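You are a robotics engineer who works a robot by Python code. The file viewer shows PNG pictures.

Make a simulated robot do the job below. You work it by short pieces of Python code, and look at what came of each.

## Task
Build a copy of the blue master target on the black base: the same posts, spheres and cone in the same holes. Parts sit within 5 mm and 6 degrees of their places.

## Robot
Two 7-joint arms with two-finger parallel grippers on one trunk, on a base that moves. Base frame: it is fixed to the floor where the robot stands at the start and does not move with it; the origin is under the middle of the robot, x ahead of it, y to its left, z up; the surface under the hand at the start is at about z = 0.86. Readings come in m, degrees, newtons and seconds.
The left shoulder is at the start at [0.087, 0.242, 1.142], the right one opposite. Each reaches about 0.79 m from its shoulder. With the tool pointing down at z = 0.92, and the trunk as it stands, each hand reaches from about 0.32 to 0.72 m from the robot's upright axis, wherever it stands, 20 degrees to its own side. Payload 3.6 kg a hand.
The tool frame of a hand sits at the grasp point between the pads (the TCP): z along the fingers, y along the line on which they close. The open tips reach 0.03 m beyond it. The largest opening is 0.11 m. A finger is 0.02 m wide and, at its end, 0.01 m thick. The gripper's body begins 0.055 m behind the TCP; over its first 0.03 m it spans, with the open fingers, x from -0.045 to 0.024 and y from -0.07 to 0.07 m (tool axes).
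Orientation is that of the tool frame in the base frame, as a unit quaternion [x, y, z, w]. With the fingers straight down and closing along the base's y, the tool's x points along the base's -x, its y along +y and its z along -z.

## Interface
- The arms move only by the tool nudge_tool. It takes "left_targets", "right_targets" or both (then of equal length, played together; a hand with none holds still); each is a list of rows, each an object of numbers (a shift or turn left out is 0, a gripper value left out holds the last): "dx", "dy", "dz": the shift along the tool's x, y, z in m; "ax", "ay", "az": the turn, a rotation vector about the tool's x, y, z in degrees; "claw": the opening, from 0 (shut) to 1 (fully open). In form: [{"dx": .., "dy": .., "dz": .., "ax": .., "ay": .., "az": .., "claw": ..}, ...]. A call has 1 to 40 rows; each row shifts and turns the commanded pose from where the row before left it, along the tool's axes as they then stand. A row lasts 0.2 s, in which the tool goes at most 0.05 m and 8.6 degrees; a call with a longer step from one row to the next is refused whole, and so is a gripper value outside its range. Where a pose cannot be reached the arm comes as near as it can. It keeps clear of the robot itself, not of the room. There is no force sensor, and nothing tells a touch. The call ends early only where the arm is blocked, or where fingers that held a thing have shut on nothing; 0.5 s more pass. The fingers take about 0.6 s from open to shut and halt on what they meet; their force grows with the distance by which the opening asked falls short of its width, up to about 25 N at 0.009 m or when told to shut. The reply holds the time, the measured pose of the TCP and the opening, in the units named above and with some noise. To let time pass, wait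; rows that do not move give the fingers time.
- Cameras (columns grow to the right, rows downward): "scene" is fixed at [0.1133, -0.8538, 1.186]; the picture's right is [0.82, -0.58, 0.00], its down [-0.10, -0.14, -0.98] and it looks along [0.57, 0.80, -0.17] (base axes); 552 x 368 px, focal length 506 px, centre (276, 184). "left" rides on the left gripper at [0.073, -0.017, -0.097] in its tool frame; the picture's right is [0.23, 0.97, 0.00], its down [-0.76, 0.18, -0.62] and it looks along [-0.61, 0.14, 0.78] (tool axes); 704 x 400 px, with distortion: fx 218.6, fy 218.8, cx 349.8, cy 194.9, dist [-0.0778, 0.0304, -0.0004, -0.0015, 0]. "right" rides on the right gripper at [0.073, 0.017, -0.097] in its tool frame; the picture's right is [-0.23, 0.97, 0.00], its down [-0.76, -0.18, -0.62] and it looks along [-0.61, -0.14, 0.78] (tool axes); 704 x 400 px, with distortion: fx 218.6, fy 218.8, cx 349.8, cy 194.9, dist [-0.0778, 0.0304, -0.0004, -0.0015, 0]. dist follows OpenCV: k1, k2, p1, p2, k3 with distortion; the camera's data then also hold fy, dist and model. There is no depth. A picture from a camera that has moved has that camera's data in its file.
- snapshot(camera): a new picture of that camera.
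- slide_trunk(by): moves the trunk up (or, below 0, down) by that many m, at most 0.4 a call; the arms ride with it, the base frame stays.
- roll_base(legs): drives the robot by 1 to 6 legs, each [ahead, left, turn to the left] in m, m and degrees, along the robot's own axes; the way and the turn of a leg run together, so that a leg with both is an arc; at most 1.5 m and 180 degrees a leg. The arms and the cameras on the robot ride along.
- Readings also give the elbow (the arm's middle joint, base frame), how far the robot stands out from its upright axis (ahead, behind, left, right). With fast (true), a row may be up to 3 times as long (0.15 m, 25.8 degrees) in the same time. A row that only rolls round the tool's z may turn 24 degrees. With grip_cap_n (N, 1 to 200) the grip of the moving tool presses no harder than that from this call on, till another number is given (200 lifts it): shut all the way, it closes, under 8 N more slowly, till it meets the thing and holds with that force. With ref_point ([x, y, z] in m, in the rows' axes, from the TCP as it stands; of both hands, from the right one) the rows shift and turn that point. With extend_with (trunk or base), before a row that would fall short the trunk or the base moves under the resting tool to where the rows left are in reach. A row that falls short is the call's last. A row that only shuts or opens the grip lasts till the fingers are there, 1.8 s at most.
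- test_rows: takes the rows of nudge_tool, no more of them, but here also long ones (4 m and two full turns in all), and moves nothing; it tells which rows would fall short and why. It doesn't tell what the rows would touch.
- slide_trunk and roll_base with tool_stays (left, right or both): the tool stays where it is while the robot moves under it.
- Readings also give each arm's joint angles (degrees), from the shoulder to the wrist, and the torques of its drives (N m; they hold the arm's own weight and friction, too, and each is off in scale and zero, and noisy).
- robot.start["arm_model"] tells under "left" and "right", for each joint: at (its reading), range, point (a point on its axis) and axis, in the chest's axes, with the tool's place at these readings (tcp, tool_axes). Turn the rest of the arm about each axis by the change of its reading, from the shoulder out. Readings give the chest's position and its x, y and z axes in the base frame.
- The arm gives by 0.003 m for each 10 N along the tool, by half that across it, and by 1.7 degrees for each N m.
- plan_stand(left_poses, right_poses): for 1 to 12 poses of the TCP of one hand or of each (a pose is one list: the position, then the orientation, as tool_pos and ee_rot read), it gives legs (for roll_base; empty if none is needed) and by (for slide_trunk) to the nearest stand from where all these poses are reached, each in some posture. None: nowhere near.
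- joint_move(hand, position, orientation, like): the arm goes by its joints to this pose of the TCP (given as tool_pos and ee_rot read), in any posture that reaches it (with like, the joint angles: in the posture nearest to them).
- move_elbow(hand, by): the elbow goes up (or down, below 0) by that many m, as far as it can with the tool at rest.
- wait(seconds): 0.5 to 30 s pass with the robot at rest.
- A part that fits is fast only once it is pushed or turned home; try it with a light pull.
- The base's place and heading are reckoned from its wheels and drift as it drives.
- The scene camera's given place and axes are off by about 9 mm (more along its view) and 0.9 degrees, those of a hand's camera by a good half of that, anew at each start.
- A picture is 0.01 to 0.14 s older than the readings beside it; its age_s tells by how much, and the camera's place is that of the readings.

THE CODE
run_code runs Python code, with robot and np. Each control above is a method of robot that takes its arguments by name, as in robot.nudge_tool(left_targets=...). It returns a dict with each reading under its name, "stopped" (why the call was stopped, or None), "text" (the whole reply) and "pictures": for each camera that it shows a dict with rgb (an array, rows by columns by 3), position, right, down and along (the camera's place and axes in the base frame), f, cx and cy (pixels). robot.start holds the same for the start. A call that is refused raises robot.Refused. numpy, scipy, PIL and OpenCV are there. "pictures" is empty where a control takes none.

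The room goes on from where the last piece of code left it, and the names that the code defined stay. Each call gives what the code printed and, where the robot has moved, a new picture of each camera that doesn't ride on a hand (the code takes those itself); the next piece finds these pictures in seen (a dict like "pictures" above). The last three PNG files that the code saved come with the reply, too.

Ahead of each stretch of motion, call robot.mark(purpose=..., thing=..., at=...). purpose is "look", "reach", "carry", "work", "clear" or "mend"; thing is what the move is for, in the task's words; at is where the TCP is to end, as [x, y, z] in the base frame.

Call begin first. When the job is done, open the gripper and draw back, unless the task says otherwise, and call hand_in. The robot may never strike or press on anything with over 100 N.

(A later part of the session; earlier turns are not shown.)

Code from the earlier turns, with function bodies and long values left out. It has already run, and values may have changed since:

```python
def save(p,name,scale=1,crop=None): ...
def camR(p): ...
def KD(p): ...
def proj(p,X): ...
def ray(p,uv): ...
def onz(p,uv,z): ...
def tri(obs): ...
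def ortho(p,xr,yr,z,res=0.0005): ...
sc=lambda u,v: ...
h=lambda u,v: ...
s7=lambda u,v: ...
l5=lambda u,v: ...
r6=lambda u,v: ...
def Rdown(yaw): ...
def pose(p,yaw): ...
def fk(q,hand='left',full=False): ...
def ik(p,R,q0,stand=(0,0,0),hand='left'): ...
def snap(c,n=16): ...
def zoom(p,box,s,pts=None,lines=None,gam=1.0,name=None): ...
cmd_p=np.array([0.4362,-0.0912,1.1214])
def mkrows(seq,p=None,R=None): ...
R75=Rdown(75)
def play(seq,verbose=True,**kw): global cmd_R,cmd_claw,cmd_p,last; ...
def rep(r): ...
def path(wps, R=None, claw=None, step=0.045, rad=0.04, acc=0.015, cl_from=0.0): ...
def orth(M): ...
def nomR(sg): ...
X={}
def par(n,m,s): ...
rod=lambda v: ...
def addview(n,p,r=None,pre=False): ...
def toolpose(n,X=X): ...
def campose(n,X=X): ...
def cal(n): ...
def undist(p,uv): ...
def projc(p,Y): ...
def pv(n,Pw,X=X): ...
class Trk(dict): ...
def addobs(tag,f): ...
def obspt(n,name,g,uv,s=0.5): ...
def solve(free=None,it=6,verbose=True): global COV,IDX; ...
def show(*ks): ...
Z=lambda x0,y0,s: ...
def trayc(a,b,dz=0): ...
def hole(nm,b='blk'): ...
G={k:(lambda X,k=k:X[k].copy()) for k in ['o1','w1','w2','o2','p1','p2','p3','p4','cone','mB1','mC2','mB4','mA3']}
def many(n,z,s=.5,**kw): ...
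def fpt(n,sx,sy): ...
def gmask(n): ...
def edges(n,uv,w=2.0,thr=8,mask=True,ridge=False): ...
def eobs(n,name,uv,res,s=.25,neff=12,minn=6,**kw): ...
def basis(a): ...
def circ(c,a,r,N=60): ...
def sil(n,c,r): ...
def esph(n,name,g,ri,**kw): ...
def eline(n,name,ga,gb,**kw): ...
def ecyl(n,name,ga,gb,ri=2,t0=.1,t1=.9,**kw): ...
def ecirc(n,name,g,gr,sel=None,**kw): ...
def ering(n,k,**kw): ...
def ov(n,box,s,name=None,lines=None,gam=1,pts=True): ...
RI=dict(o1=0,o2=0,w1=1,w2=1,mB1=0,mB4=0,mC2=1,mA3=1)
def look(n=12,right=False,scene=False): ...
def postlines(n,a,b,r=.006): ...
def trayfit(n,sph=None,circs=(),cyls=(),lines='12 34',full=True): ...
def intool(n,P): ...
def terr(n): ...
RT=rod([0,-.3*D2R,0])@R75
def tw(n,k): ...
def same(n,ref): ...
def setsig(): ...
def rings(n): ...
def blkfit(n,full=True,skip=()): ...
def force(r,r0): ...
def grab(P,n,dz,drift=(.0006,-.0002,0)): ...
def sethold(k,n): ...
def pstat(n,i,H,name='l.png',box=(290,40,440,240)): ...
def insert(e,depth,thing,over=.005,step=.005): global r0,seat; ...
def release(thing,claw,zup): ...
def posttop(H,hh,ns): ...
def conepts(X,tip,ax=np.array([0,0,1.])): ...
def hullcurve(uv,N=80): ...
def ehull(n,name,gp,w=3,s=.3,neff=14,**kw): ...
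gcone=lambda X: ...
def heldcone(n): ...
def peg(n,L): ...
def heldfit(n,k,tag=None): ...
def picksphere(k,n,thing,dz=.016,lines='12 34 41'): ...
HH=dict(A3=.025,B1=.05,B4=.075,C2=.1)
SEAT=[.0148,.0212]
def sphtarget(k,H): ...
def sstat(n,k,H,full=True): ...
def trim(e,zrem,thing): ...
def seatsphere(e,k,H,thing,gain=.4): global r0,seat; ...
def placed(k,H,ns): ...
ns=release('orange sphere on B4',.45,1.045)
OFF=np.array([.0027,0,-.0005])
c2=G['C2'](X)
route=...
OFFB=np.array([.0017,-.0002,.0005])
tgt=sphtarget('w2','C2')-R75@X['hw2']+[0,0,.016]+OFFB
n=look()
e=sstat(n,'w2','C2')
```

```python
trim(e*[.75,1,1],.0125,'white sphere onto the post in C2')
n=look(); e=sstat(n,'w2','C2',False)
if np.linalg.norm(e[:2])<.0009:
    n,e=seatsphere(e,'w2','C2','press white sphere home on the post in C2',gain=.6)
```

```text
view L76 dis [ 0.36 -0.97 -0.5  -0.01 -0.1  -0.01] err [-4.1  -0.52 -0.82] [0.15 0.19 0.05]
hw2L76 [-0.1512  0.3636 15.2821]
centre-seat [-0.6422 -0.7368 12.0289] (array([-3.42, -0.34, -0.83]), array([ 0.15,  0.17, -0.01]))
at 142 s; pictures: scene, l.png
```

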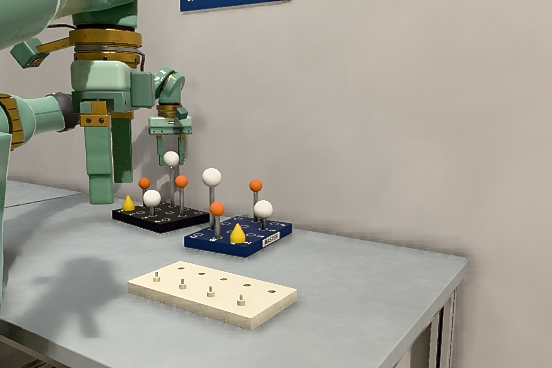

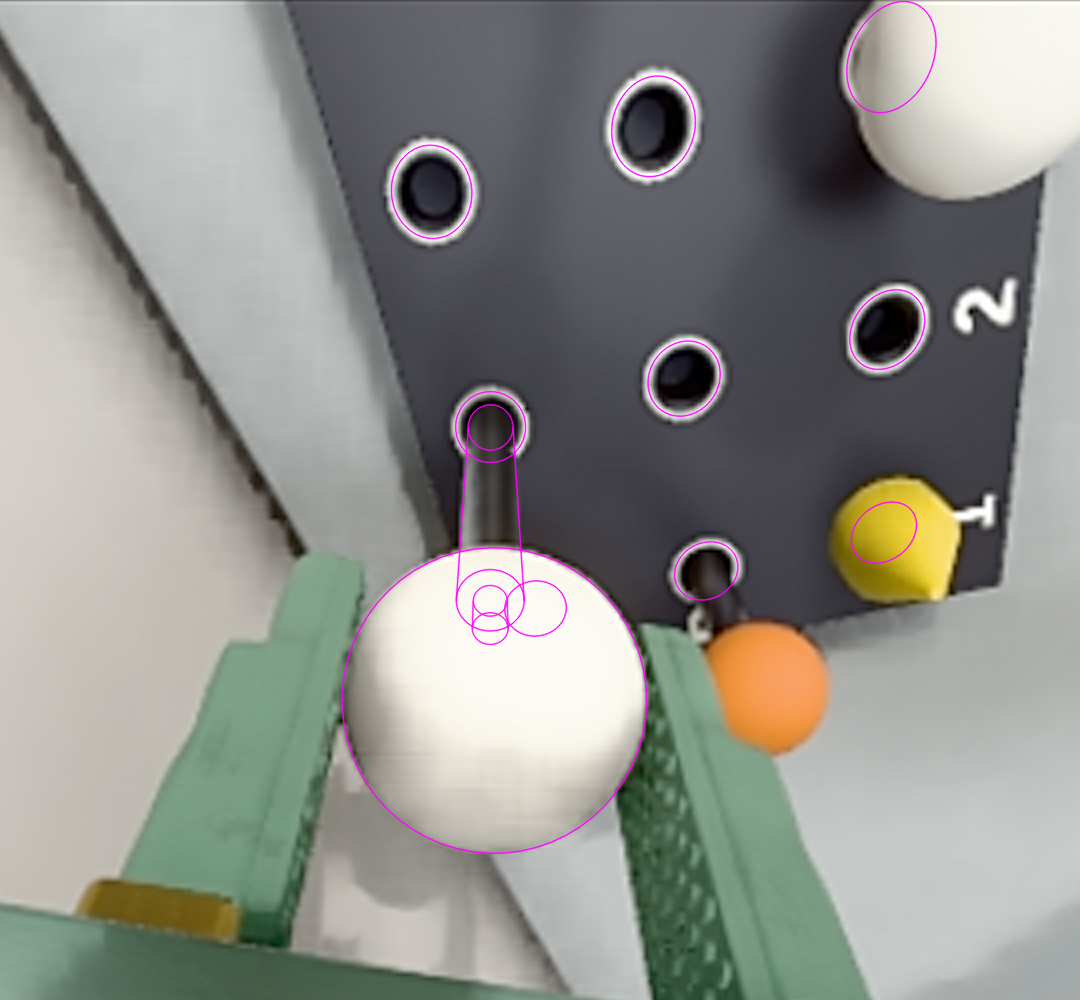

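```python
n,e=seatsphere(e,'w2','C2','press white sphere home on the post in C2',gain=.7)
```

```text
view L77 dis [ 0.97 -0.58  0.05 -0.13  0.01  0.01] err [-3.25  0.17 -1.77] [ 0.07  0.13 -0.12]
hw2L77 [-0.2222  0.3028 15.4223]
centre-seat [-0.2233  0.591   5.0879] (array([-3.53,  0.44, -1.1 ]), array([ 0.07,  0.15, -0.09]))
[0.9 0.6 0.1]
view L78 dis [-0.56  0.32 -0.77 -0.14 -0.13 -0.21] err [-3.99 -0.58  3.14] [ 0.06 -0.5  -0.13]
hw2L78 [-0.2962  0.3381 15.6082]
centre-seat [-0.5795 -0.3736 -0.0047] (array([-4.05, -0.6 ,  3.5 ]), array([ 0.05, -0.51, -0.11]))
[-1.  -0.1 -9.4]
t 143.8 stop None pos [0.677, 0.42, 1.0206] err mm [-4.3 -0.4  2.8] rot [-0.04 -0.59 -0.28] gap 0.0424 
   q [107.3, 89.4, -82.7, 66.9, -141.1, 127.7, -146.0] tau [2.46, -1.04, 2.76, 1.03, -0.12, 0.27, 0.19] chest [0.0893, -0.0522, 1.1458]
at 144 s; pictures: scene, l.png
```

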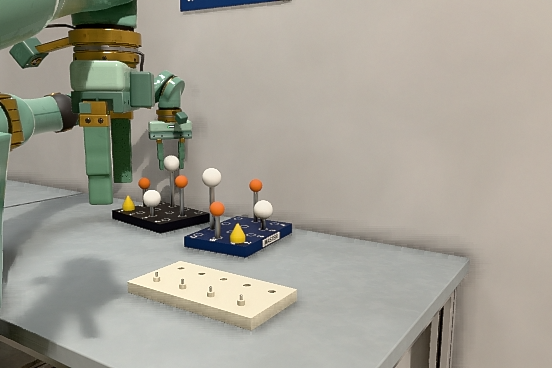

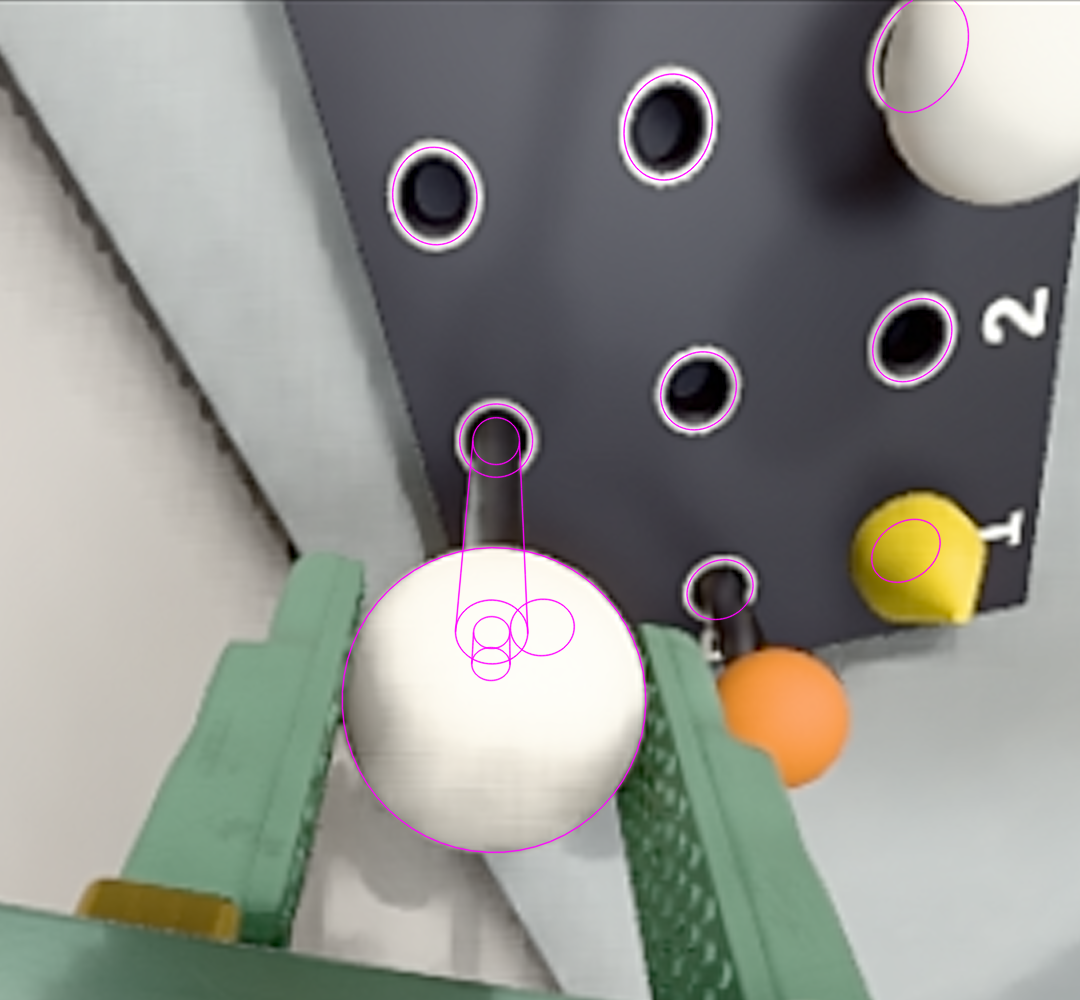

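```python
ns=release('white sphere on C2',.55,1.075); placed('w2','C2',ns)
tgt=np.array([0.5,0.33,1.13])
robot.mark(purpose='clear',thing='finished copy on the black base',at=tgt.tolist())
play(path([tgt],claw=1.0,acc=.012,cl_from=.25))
n=look(scene=True); nS='S'+n[1:]
blkfit(n,full=False,skip=['A1','A3','B1','B4','C2'])
for w in (2.5,1.5):
    for H in HH:
        esph(n,'b'+H,G['b'+H],RI['b'+H],w=w); esph(nS,'b'+H,G['b'+H],RI['b'+H],w=1.5)
    ehull(n,'bcone',lambda X:conepts(X,X['bcone']),w=w)
    solve(it=2)
for H in HH: print(H,'copy',((X['b'+H]-G[H](X))*1000).round(1),'master',((X['m'+H]-G['h'+H](X))*1000).round(1))
print('cone',((X['bcone']-G['A1'](X))*1000).round(1))
def model(m,pre):
    L=[]
    for H in HH:
        k=RI['b'+H]; L.append(sil(m,G[pre+H](X)+[0,0,HH[H]+SEAT[k]],X['rad'][k]))
    L.append(hullcurve(pv(m,conepts(X,G[pre+'A1'](X)+[0,0,.039])))); return L
ov(n,(0,0,704,400),2,'l.png',lines=model(n,''),pts=False)
ov(nS,(100,140,305,265),7,'s.png',lines=model(nS,'')+model(nS,'h'),pts=False);
```

```text
view L79 dis [-1.27  1.09  0.09 -0.    0.    0.03] err [-3.44  0.23 -1.49] [ 0.    0.3  -0.13]
view L80 dis [ 0.9   0.26  0.21  0.09  0.03 -0.01] err [-3.62  0.34 -1.  ] [-0.13  0.37 -0.11]
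bC2 [ -0.4675   0.3758 120.608 ] master [ -0.1182   0.0641 121.6278]
t 147.7 stop None pos [0.4968, 0.3302, 1.1292] err mm [-3.2  0.2 -0.8] rot [ 0.26 -0.22 -0.11] gap 0.1098 
   q [88.3, 112.5, -46.3, 114.9, -139.1, 157.4, -136.7] tau [0.92, 2.59, 5.05, -0.68, -0.08, 0.13, 0.07] chest [0.0892, -0.0511, 1.1458]
view L81 dis [ 0.52  0.58 -0.21  0.19 -0.1  -0.04] err [-3.46 -0.09 -0.69] [ 0.13 -0.15 -0.09]
rms 0.3182006435817094 22725
rms 0.31767856615271073 22717
A3 copy [-0.5 -0.2 46.6] master [ 0.1 -0.1 47.3]
B1 copy [ 0.1 -0.1 64.9] master [-0.  -0.1 65.2]
B4 copy [-0.6 -0.1 90.1] master [ 0.1 -0.  90.2]
C2 copy [ -0.5   0.2 121. ] master [ -0.1   0.  121.6]
cone [-0.2 -0.4 38.9]
at 148 s; pictures: scene, l1.png, l.png, s.png
```

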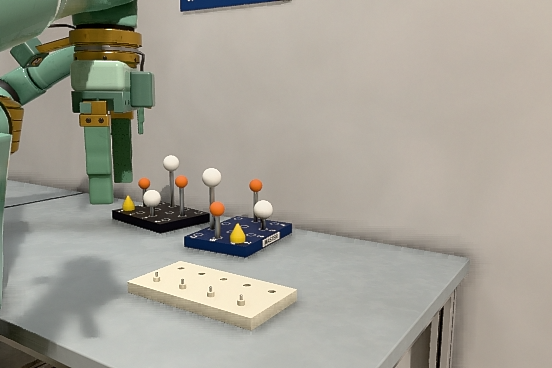

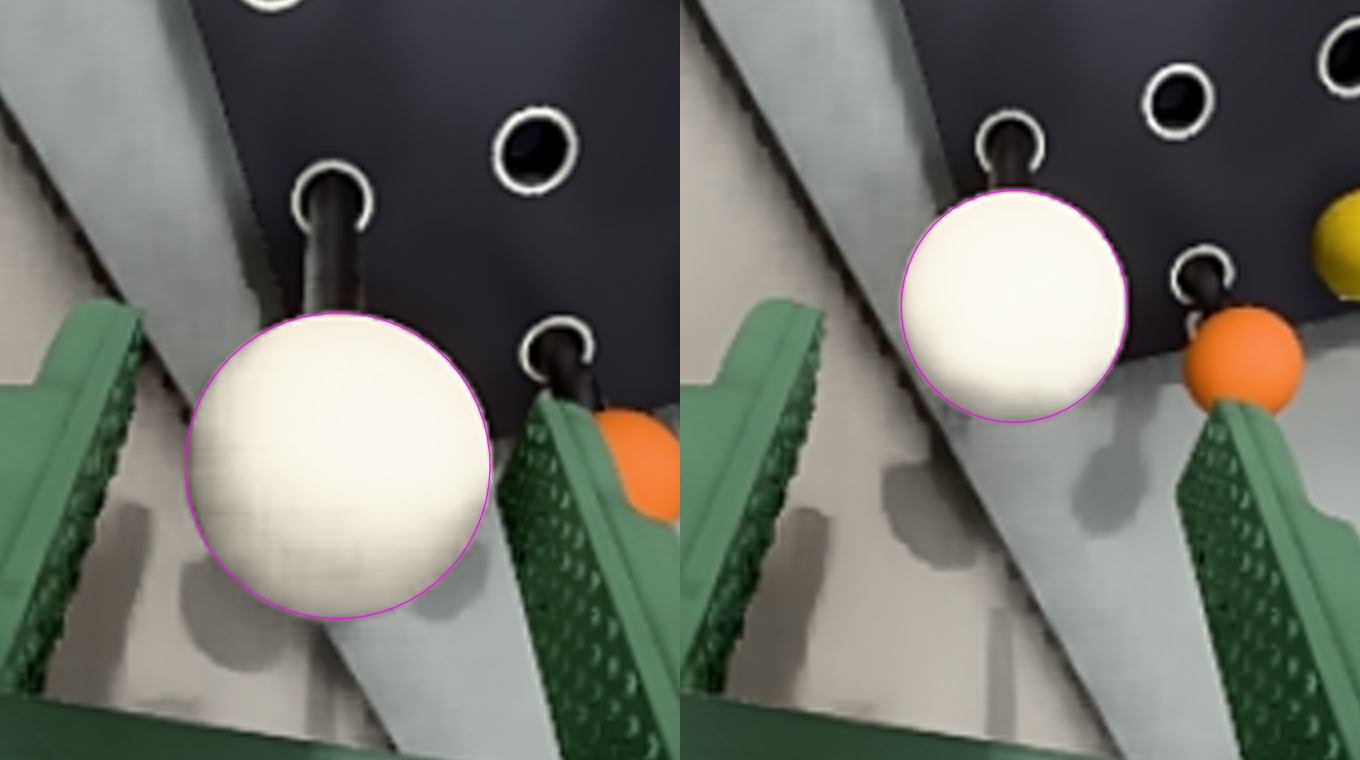

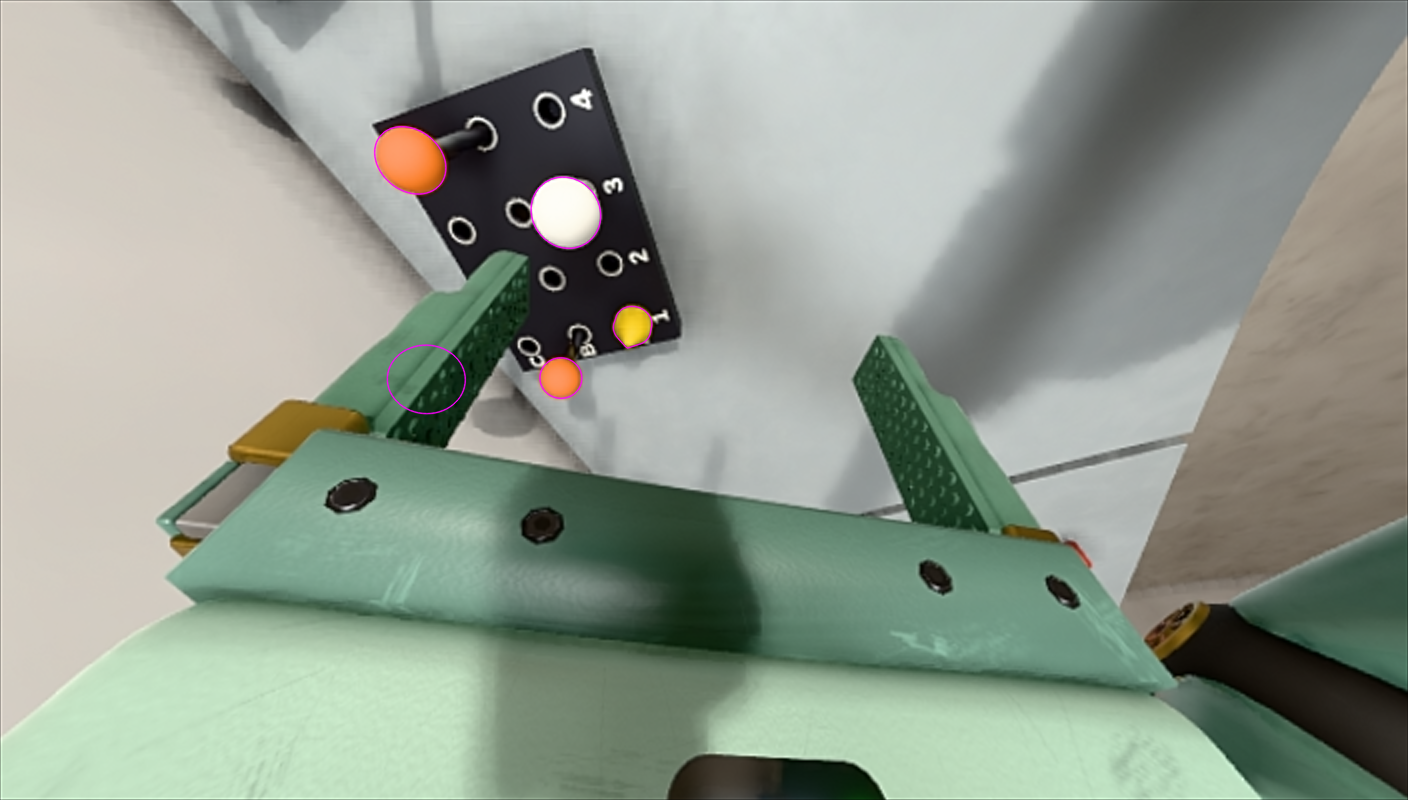

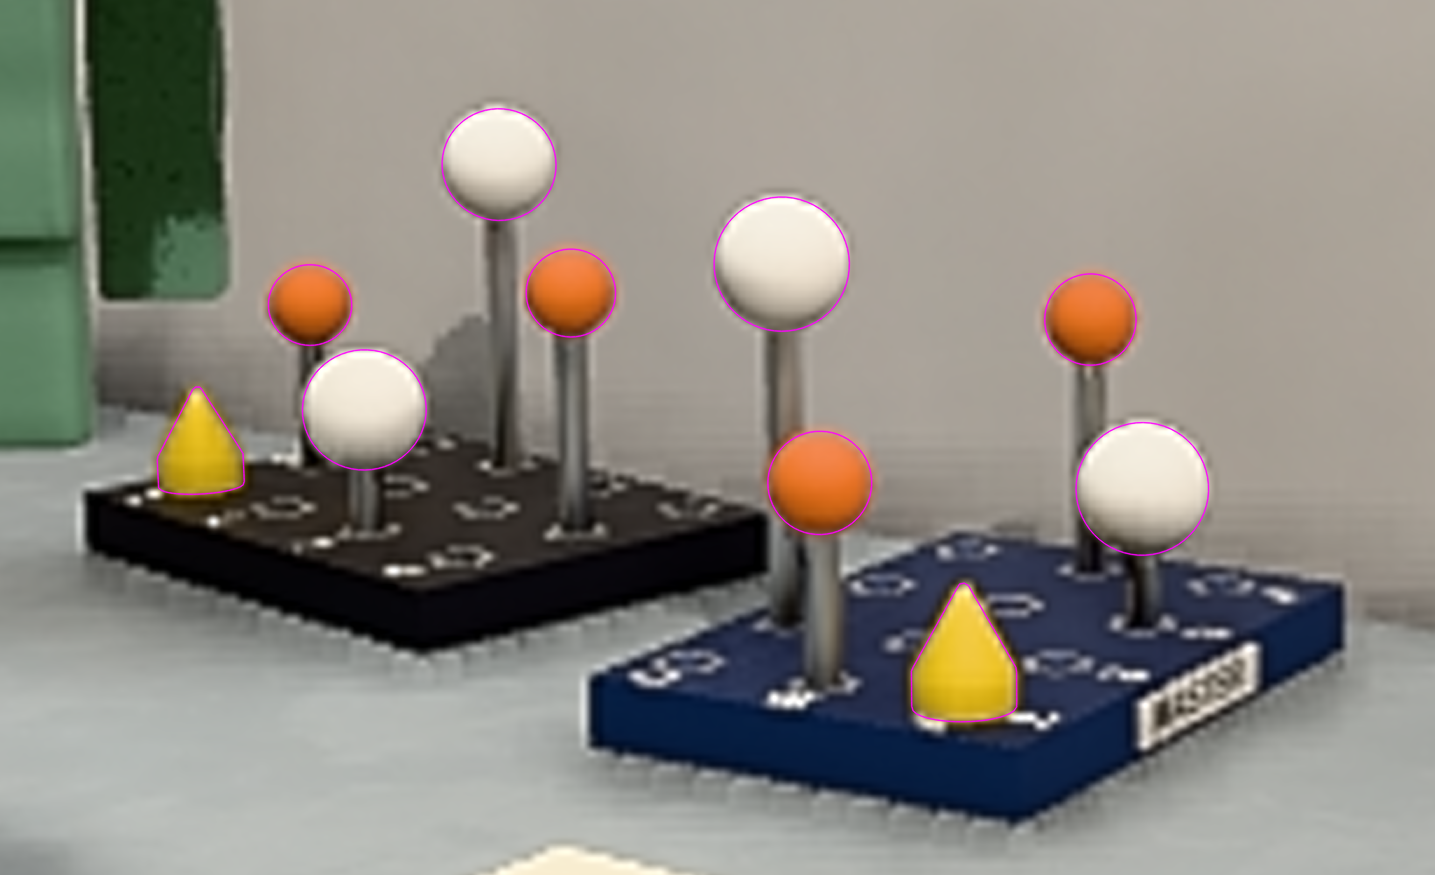

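Request:
hand_in()

```text
Handed in.
```

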